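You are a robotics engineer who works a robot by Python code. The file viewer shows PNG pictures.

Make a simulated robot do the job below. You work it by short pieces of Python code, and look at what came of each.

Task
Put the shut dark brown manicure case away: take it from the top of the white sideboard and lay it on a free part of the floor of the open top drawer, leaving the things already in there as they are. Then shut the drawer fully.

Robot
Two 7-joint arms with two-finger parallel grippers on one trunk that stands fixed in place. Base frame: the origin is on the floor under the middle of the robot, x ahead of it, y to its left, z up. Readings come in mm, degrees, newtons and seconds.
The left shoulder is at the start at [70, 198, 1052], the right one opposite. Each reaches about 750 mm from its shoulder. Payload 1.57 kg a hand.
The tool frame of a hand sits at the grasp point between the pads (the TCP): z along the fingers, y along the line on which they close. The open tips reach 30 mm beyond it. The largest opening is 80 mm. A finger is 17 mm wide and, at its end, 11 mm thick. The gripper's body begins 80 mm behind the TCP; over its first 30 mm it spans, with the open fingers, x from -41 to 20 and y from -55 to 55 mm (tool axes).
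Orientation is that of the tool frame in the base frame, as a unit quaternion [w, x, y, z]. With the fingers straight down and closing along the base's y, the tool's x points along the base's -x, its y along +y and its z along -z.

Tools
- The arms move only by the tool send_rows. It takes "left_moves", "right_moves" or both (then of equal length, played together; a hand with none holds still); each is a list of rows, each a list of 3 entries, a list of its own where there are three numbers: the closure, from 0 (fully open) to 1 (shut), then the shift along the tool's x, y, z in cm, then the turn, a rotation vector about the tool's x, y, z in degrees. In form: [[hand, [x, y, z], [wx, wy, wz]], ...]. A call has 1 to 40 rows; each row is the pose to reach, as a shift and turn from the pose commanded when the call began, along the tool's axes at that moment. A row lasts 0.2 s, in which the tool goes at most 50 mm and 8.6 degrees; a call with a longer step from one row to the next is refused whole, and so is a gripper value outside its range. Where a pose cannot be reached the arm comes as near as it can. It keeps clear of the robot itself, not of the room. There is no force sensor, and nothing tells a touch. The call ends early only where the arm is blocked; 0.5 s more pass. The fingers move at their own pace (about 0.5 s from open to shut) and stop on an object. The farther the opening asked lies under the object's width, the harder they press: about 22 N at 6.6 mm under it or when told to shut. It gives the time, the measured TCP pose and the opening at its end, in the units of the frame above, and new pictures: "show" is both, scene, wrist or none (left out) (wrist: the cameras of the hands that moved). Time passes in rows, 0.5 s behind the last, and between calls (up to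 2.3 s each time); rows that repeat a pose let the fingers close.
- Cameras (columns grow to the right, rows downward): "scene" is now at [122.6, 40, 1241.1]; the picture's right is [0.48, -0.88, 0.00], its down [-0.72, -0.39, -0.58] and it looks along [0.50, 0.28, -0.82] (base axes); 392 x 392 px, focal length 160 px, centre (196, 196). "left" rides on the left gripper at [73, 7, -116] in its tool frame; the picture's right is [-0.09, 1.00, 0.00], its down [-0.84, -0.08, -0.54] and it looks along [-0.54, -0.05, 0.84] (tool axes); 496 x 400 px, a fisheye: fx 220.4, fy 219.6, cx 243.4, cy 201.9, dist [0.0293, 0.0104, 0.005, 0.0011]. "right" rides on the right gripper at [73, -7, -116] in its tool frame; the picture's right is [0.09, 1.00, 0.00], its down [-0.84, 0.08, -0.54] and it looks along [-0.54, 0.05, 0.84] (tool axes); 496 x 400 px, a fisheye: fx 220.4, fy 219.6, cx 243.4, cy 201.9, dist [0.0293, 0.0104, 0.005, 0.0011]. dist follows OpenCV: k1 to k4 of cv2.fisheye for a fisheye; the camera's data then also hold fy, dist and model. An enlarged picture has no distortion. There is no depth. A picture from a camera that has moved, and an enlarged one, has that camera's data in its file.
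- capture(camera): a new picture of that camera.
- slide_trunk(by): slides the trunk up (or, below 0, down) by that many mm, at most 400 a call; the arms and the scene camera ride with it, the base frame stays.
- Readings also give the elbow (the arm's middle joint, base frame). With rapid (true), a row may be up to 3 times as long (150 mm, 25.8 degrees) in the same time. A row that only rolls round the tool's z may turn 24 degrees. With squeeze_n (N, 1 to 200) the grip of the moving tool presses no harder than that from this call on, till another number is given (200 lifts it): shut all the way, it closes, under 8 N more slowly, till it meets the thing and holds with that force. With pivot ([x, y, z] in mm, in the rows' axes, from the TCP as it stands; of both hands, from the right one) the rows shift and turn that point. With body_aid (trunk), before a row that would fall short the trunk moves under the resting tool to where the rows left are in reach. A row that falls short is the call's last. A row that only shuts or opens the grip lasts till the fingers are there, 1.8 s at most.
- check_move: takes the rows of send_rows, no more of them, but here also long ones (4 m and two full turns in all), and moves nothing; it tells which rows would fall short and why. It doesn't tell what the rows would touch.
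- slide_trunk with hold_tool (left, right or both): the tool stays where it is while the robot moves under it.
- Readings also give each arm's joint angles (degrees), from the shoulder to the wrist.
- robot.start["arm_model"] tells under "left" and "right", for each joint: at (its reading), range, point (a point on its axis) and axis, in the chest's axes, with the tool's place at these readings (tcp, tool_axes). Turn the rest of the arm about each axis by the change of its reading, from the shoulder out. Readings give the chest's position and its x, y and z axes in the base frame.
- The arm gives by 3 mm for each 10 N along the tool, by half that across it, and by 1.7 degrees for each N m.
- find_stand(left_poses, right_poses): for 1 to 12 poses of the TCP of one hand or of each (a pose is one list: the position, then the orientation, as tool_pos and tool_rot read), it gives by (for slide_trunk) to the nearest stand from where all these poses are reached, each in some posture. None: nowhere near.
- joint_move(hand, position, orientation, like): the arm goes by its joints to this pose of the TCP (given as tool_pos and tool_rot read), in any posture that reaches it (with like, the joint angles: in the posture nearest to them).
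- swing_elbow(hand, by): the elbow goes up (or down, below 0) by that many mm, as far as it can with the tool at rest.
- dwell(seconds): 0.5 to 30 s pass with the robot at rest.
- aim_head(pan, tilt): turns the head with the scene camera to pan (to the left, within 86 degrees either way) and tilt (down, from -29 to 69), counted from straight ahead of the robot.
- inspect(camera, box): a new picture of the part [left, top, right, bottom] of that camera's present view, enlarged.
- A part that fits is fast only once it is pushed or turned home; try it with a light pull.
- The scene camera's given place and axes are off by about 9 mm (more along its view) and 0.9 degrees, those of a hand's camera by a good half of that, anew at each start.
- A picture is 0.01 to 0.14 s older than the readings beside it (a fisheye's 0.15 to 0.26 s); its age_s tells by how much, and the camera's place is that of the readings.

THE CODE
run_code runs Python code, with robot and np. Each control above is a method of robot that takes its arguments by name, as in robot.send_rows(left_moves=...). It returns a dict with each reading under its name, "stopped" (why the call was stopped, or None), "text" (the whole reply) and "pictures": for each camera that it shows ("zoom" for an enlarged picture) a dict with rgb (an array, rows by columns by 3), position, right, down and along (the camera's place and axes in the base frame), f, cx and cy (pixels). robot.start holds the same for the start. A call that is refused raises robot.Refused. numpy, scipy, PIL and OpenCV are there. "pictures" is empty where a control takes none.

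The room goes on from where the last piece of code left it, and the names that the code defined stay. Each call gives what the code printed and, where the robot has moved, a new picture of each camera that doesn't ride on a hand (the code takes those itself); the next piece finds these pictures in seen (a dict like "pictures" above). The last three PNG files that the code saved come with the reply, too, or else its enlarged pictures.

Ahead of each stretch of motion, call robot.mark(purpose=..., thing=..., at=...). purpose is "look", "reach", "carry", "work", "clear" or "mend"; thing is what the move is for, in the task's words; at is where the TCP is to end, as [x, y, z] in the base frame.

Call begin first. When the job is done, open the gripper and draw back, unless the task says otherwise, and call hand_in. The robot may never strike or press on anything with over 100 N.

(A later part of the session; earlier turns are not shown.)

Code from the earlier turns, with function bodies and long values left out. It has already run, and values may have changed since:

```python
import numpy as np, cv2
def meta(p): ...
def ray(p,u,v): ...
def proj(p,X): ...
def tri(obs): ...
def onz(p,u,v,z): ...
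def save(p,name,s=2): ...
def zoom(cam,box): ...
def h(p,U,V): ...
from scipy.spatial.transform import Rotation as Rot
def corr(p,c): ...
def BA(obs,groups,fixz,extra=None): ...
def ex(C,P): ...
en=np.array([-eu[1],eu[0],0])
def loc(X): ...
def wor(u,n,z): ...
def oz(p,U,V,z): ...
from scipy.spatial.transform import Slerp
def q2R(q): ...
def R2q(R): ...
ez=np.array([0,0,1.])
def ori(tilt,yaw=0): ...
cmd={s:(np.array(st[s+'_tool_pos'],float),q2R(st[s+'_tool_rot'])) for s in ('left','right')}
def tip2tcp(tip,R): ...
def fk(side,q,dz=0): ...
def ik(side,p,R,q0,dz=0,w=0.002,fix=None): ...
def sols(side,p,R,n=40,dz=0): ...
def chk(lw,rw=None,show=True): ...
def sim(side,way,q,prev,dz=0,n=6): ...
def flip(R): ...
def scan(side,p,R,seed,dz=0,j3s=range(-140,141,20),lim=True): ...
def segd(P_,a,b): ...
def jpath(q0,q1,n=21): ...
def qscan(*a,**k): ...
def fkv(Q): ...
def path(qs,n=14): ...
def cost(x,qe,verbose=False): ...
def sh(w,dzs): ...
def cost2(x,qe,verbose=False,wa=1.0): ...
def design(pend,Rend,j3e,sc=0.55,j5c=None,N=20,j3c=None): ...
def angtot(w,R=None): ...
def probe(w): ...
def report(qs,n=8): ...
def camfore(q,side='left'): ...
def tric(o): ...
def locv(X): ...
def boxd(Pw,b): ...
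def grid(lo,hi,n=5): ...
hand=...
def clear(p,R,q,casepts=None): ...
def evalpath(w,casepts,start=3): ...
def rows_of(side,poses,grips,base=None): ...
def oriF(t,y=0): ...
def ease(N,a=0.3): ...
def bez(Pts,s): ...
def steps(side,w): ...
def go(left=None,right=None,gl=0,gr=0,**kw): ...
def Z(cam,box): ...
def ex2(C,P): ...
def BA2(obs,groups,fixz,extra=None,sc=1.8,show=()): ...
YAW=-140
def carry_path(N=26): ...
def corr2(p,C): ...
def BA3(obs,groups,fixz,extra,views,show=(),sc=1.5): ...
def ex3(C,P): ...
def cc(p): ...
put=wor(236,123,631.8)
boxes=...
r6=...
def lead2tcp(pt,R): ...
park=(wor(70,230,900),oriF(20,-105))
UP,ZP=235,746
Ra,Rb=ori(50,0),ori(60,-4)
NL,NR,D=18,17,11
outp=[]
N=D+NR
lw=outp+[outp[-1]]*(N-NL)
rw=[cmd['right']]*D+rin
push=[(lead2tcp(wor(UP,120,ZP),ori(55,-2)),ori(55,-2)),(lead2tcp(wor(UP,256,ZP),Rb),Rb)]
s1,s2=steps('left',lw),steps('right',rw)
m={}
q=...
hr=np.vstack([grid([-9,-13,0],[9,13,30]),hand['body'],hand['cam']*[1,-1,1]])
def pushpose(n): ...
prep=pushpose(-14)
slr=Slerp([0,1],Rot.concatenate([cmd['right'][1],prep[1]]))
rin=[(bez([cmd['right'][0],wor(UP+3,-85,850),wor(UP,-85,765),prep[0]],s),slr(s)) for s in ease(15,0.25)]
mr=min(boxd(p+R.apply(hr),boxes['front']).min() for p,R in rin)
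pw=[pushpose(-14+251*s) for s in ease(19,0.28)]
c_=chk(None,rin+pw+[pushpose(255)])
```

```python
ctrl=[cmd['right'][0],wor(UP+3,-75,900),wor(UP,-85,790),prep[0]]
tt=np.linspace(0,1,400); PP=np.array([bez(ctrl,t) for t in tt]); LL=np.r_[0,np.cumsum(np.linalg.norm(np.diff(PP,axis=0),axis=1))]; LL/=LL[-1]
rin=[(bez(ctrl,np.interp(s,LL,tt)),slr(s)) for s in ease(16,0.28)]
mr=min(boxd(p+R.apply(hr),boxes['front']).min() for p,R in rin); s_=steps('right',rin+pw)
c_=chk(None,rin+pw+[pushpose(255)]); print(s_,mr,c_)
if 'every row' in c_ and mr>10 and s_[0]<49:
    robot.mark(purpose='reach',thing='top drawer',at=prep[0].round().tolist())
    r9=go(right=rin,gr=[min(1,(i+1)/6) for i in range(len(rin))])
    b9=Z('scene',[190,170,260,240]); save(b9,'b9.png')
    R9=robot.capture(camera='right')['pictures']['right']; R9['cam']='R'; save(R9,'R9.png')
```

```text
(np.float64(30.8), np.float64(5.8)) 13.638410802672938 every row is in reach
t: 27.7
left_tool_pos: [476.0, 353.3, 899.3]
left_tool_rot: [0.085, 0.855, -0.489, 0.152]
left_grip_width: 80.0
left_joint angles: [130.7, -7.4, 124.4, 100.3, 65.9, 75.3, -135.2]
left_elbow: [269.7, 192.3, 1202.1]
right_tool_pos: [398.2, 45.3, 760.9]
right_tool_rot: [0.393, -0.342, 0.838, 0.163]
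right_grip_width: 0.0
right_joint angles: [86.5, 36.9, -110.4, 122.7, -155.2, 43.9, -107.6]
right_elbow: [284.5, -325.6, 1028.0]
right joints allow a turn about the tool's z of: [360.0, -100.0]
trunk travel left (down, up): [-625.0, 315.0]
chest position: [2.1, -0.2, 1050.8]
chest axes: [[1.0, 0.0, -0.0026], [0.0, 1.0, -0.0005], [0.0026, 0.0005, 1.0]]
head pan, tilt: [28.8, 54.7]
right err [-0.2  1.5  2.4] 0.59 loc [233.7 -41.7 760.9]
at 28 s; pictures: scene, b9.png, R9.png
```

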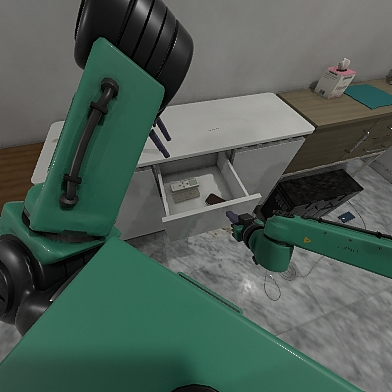

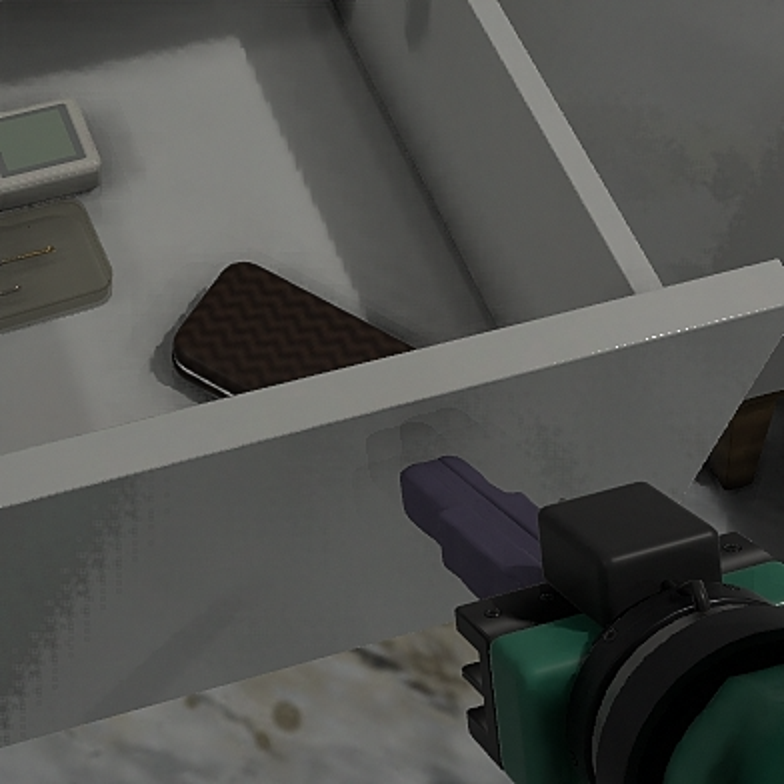

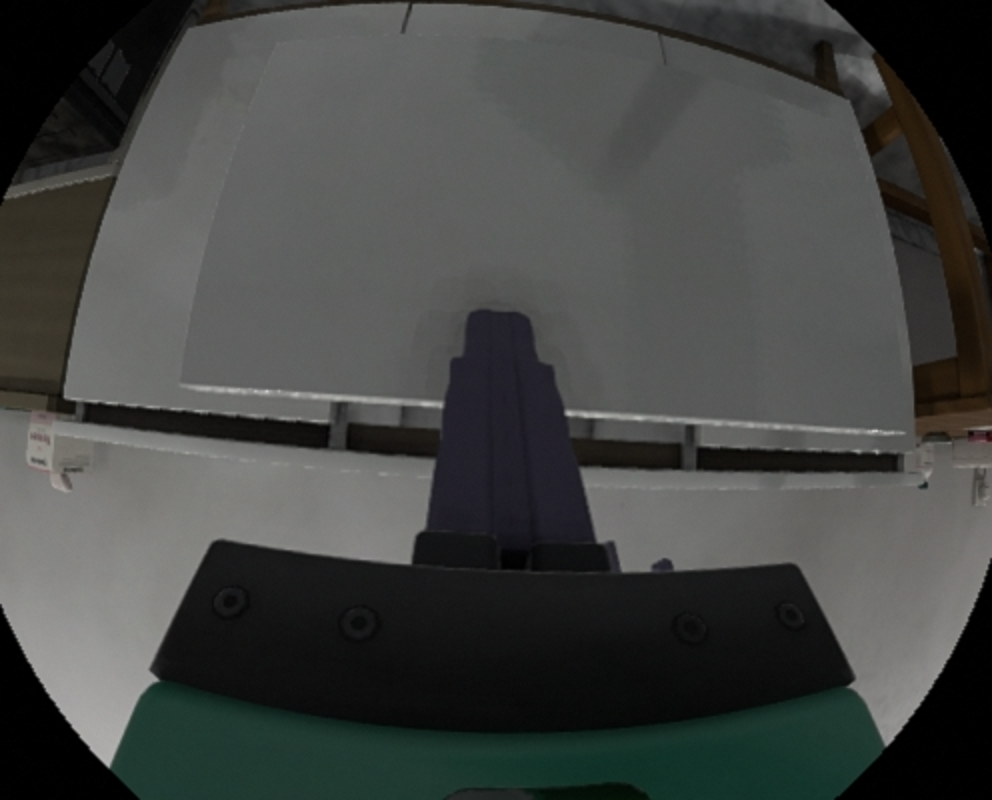

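```python
c_=chk(None,pw+[pushpose(255)]); print(c_)
if 'every row' in c_:
    robot.mark(purpose='work',thing='top drawer',at=pushpose(249)[0].round().tolist())
    r10=go(right=pw,gr=1)
    T=np.array(r10['right_tool_pos']); R=q2R(r10['right_tool_rot']); print('lead',loc(T+R.apply([-8.5,0,30])))
    g10=Z('scene',[215,130,255,170]); save(g10,'g10.png')
    h10=Z('scene',[135,150,175,190]); save(h10,'h10.png')
    L10=robot.capture(camera='left')['pictures']['left']; L10['cam']='L'; save(L10,'L10.png')
```

```text
every row is in reach
t: 31.8
left_tool_pos: [475.9, 353.6, 899.2]
left_tool_rot: [0.085, 0.855, -0.489, 0.152]
left_grip_width: 80.0
left_joint angles: [130.7, -7.4, 124.4, 100.4, 65.9, 75.2, -135.2]
left_elbow: [269.7, 192.3, 1202.1]
right_tool_pos: [571.6, 223.4, 756.8]
right_tool_rot: [0.467, -0.306, 0.811, 0.177]
right_grip_width: 0.0
right_joint angles: [79.2, -12.6, -109.4, 43.7, -135.7, 17.8, -122.6]
right_elbow: [302.2, -115.2, 996.9]
right joints allow a turn about the tool's z of: [180.0, -80.0]
trunk travel left (down, up): [-625.0, 315.0]
chest position: [3.0, 1.8, 1050.9]
chest axes: [[1.0, 0.0001, -0.0026], [-0.0001, 1.0, -0.0011], [0.0026, 0.0011, 1.0]]
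head pan, tilt: [28.8, 54.7]
right err [-1.   1.1  3.2] 0.2 loc [231.4 206.9 756.8]
lead [233.4 237.  749.1]
at 32 s; pictures: scene, g10.png, h10.png, L10.png
```

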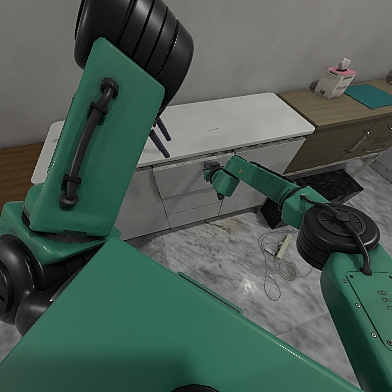

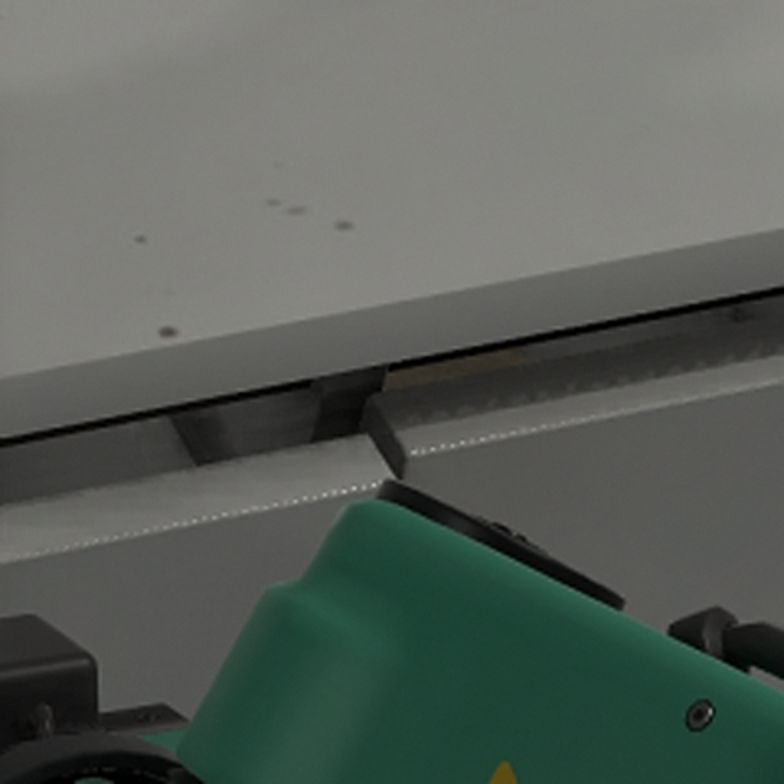

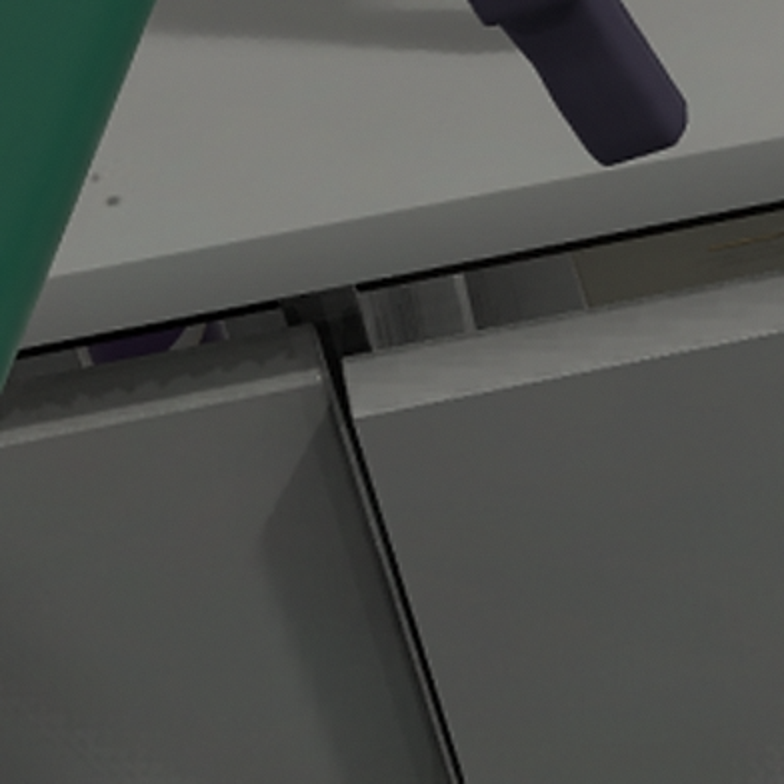

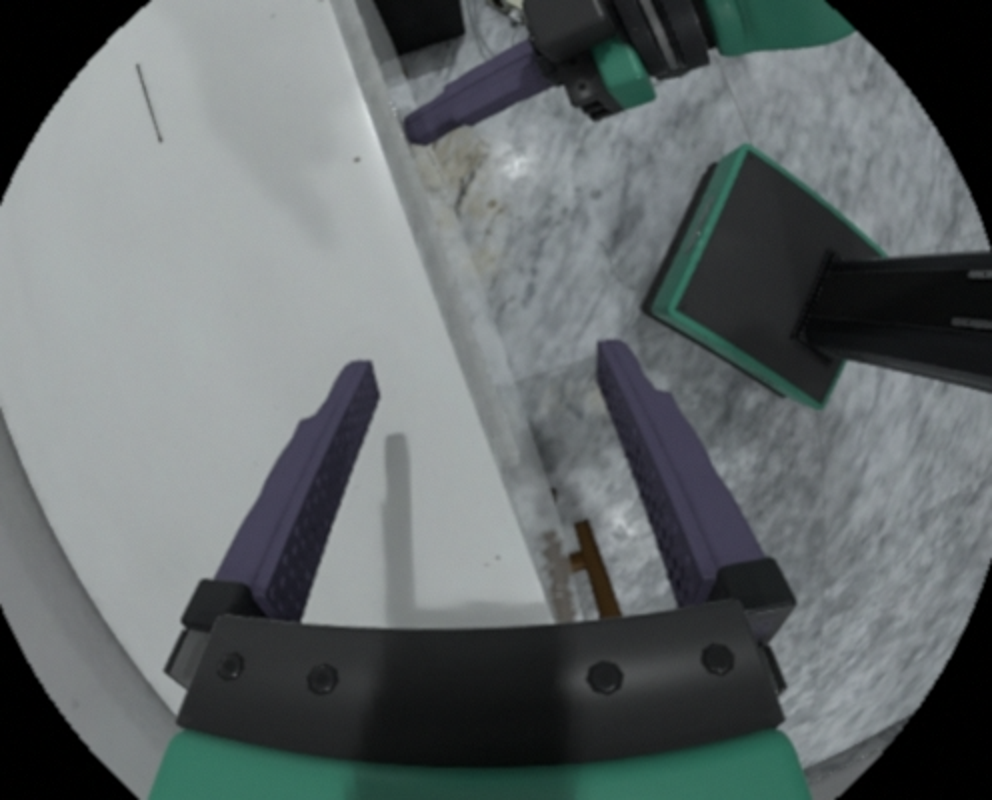

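```python
zf=763
print('right: drawer back edge',loc(oz(g10,368,434,zf)),'door back edge',loc(oz(g10,367,399,zf)),'drawer front',loc(oz(g10,380,486,zf)),'door front',loc(oz(g10,413,454,zf)))
print('left: drawer back',loc(oz(h10,342,357,zf)),'door back',loc(oz(h10,315,322,zf)),'drawer front',loc(oz(h10,355,420,zf)),'door front',loc(oz(h10,325,383,zf)))
k10=Z('left',[170,30,250,110]); save(k10,'k10.png')
```

```text
right: drawer back edge [371.5 254.4 763. ] door back edge [376.3 265.7 763. ] drawer front [367.  237.4 763. ] door front [378.7 245.3 763. ]
left: drawer back [  4.  254.2 763. ] door back [-2.00e-01  2.66e+02  7.63e+02] drawer front [  4.2 235.3 763. ] door front [-5.000e-01  2.476e+02  7.630e+02]
at 32 s; pictures: k10.png
```

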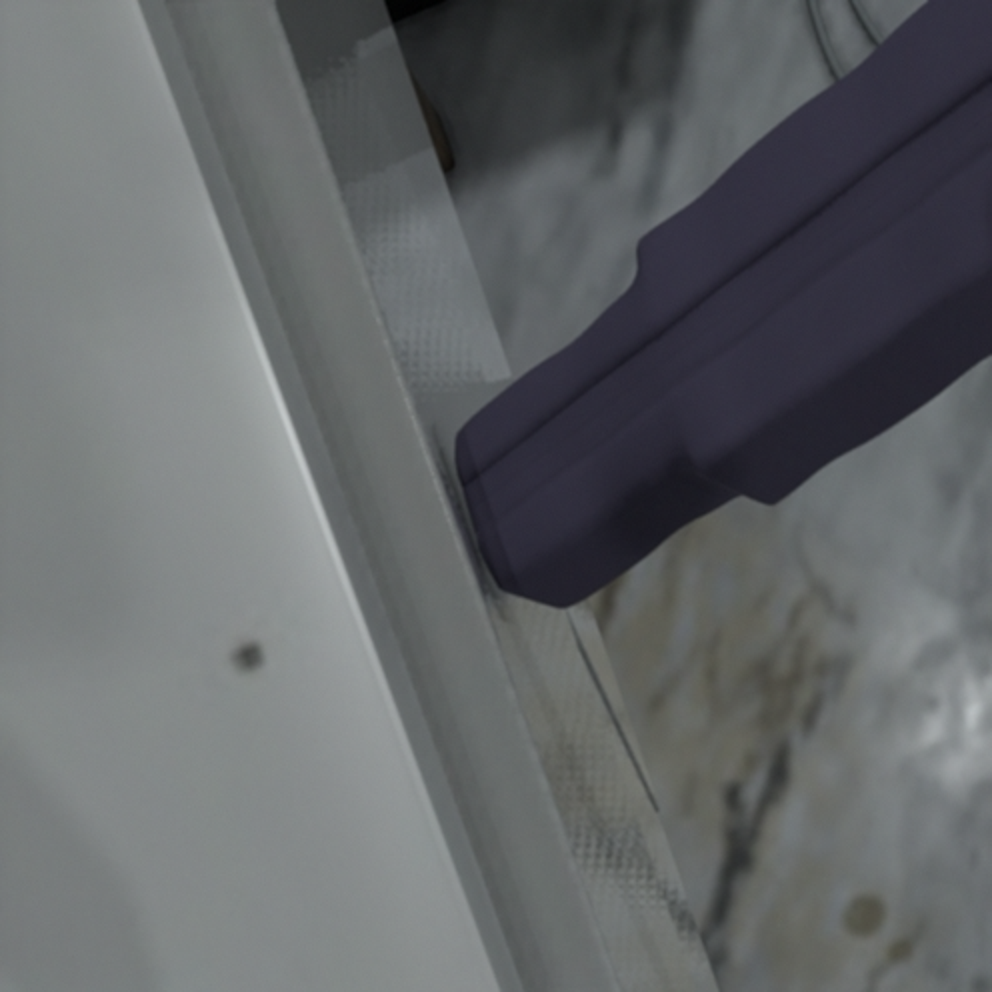

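```python
pw2=[pushpose(237+14*s) for s in (0.2,0.5,0.75,0.92,1.0)]
c_=chk(None,pw2); print(c_)
if 'every row' in c_:
    robot.mark(purpose='work',thing='top drawer',at=pw2[-1][0].round().tolist())
    r11=go(right=pw2,gr=1)
    T=np.array(r11['right_tool_pos']); R=q2R(r11['right_tool_rot']); print('lead',loc(T+R.apply([-8.5,0,30])))
    g11=Z('scene',[215,130,255,170]); save(g11,'g11.png')
    h11=Z('scene',[135,150,175,190]); save(h11,'h11.png')
    k11=Z('scene',[150,185,230,265]); save(k11,'k11.png')
```

```text
every row is in reach
t: 33.1
left_tool_pos: [473.8, 352.9, 900.9]
left_tool_rot: [0.084, 0.854, -0.49, 0.152]
left_grip_width: 80.0
left_joint angles: [130.6, -7.4, 124.5, 100.3, 65.9, 75.2, -135.1]
left_elbow: [269.7, 192.3, 1202.1]
right_tool_pos: [580.0, 229.8, 755.1]
right_tool_rot: [0.467, -0.306, 0.811, 0.176]
right_grip_width: 0.0
right_joint angles: [77.2, -17.6, -112.9, 31.8, -117.4, 12.6, -139.2]
right_elbow: [294.8, -96.7, 990.1]
right joints allow a turn about the tool's z of: [200.0, -40.0]
trunk travel left (down, up): [-625.0, 315.0]
chest position: [0.9, 0.3, 1050.1]
chest axes: [[1.0, -0.0002, -0.0016], [0.0002, 1.0, -0.0002], [0.0016, 0.0002, 1.0]]
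head pan, tilt: [28.8, 54.7]
right err [-2.5 -2.5  1.5] 0.17 loc [232.9 217.4 755.1]
lead [234.9 247.5 747.4]
at 33 s; pictures: scene, g11.png, h11.png, k11.png
```

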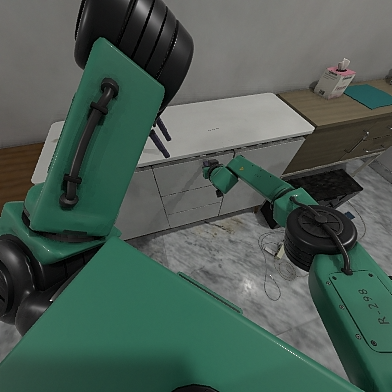

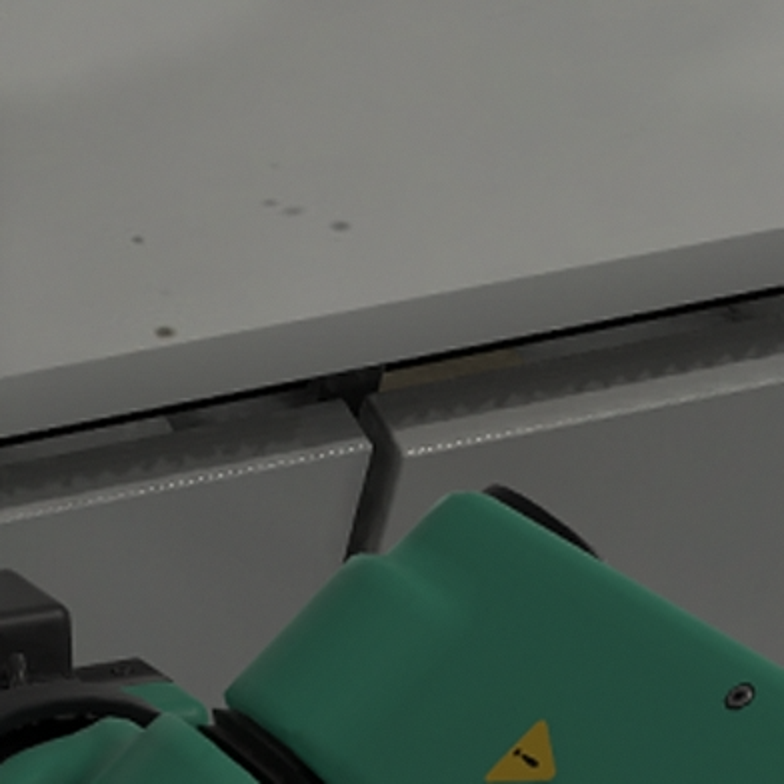

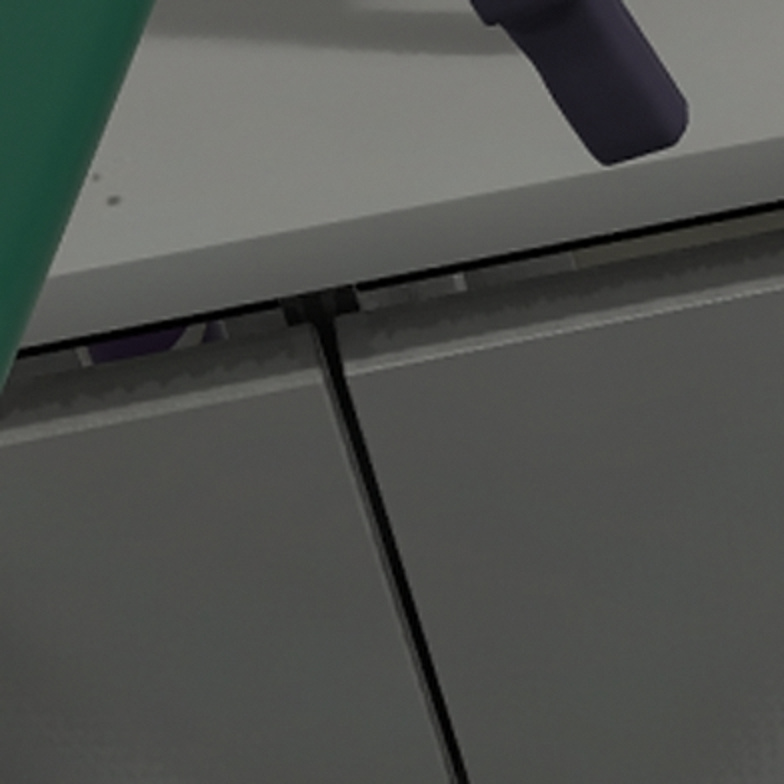

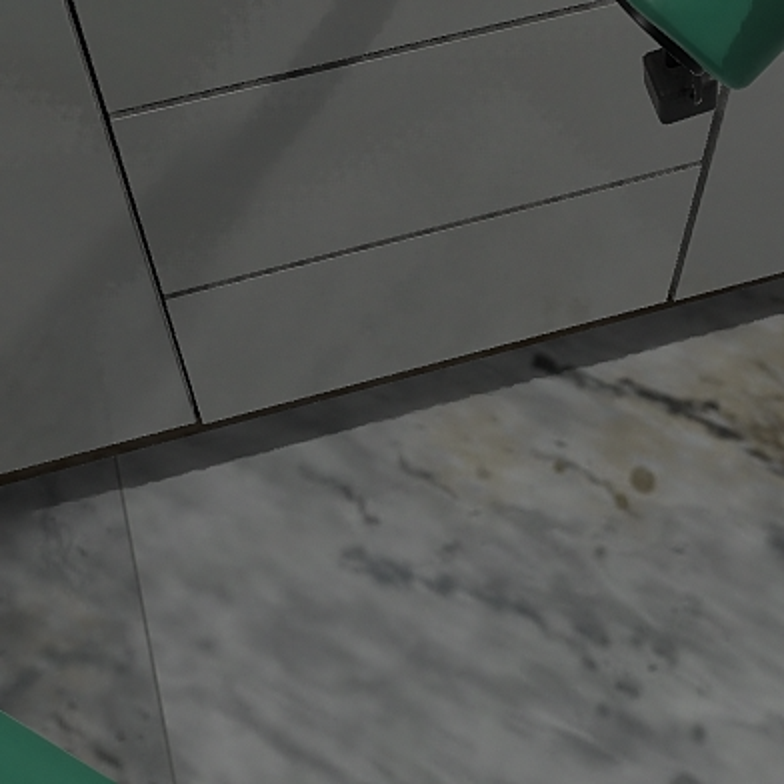

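```python
p_,R_=cmd['right']; back=p_-110*en+20*ez
bw=[(bez([p_,p_-50*en,back],s),R_) for s in ease(8,0.35)]
c_=chk(None,bw); print(steps('right',bw),c_)
if 'every row' in c_:
    robot.mark(purpose='clear',thing='top drawer',at=back.round().tolist())
    r12=go(right=bw,gr=[1,1,0.8,0.5,0.2,0,0,0])
    g12=Z('scene',[215,130,255,170]); save(g12,'g12.png')
    h12=Z('scene',[135,150,175,190]); save(h12,'h12.png')
    k12=Z('scene',[110,90,290,270]); save(k12,'k12.png')
```

```text
(np.float64(22.0), np.float64(0.0)) every row is in reach
t: 35.0
left_tool_pos: [475.2, 353.5, 899.4]
left_tool_rot: [0.085, 0.855, -0.489, 0.152]
left_grip_width: 80.0
left_joint angles: [130.7, -7.4, 124.4, 100.4, 65.9, 75.2, -135.2]
left_elbow: [269.7, 192.3, 1202.1]
right_tool_pos: [505.0, 155.5, 775.5]
right_tool_rot: [0.469, -0.304, 0.81, 0.177]
right_grip_width: 79.9
right_joint angles: [82.5, 11.4, -104.3, 88.9, -158.9, 37.6, -103.0]
right_elbow: [318.5, -220.7, 1012.0]
right joints allow a turn about the tool's z of: [360.0, -120.0]
trunk travel left (down, up): [-625.0, 315.0]
chest position: [3.5, 0.5, 1050.6]
chest axes: [[1.0, 0.0, -0.0029], [0.0, 1.0, -0.0009], [0.0029, 0.0009, 1.0]]
head pan, tilt: [28.8, 54.7]
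right err [-0.   1.3  1.9] 0.2 loc [231.9 111.8 775.5]
at 35 s; pictures: scene, g12.png, h12.png, k12.png
```

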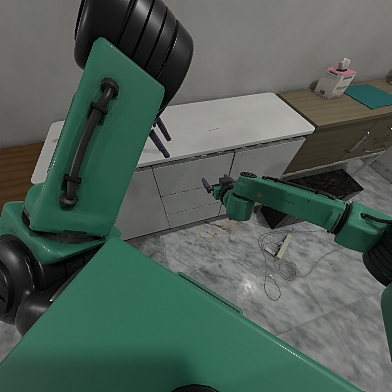

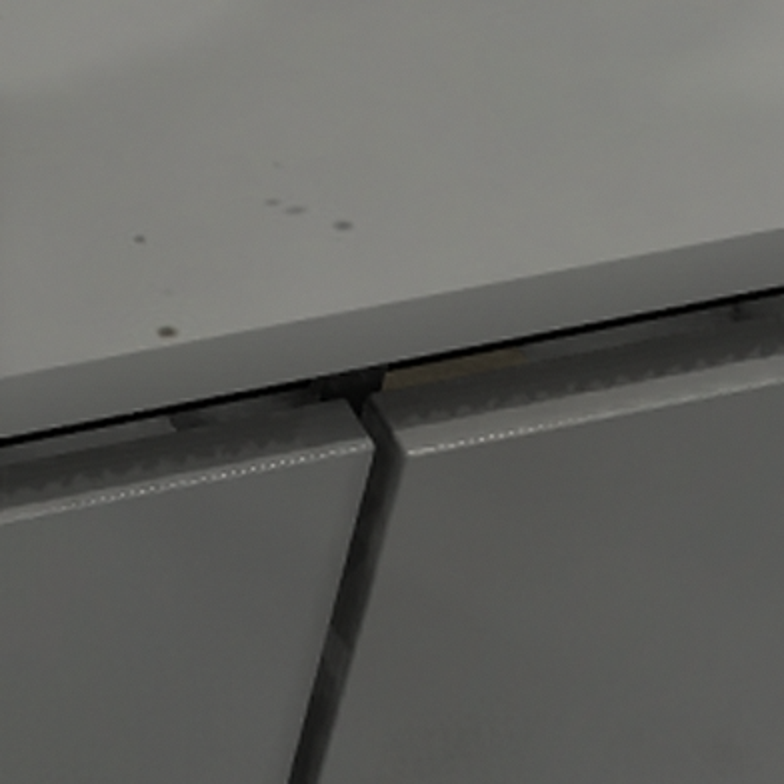

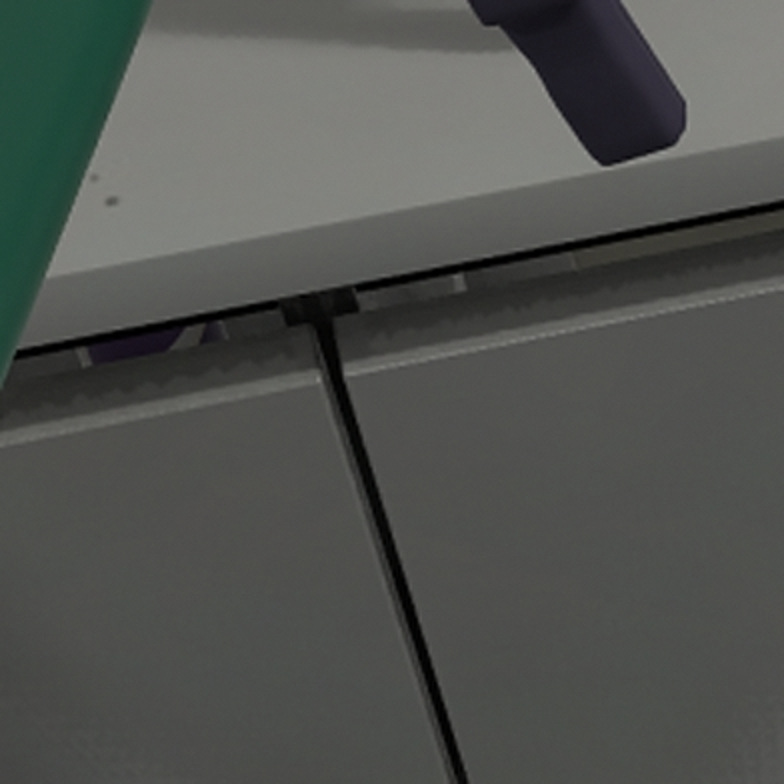

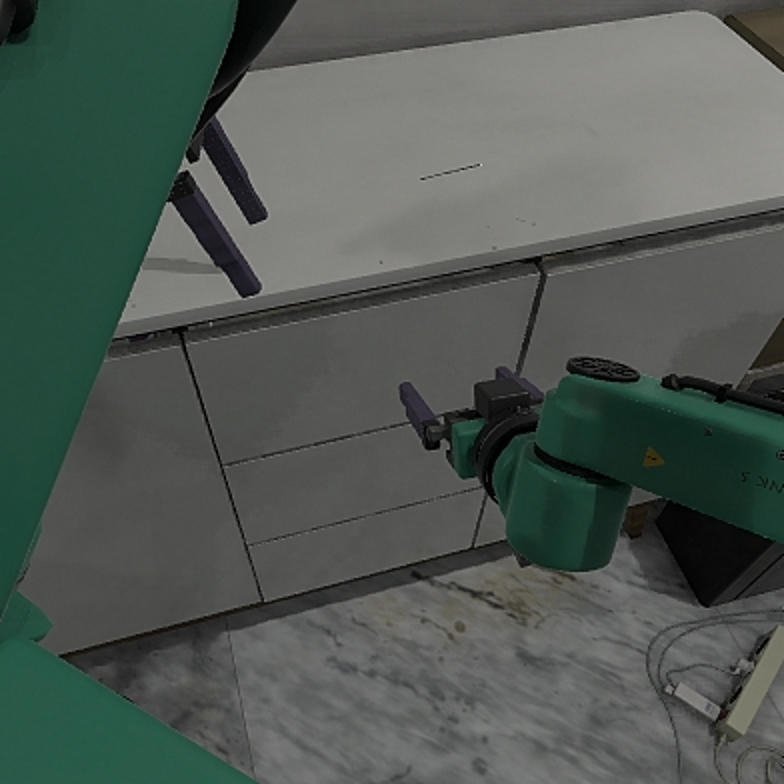

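Request:
hand_in()

```text
Handed in.
```

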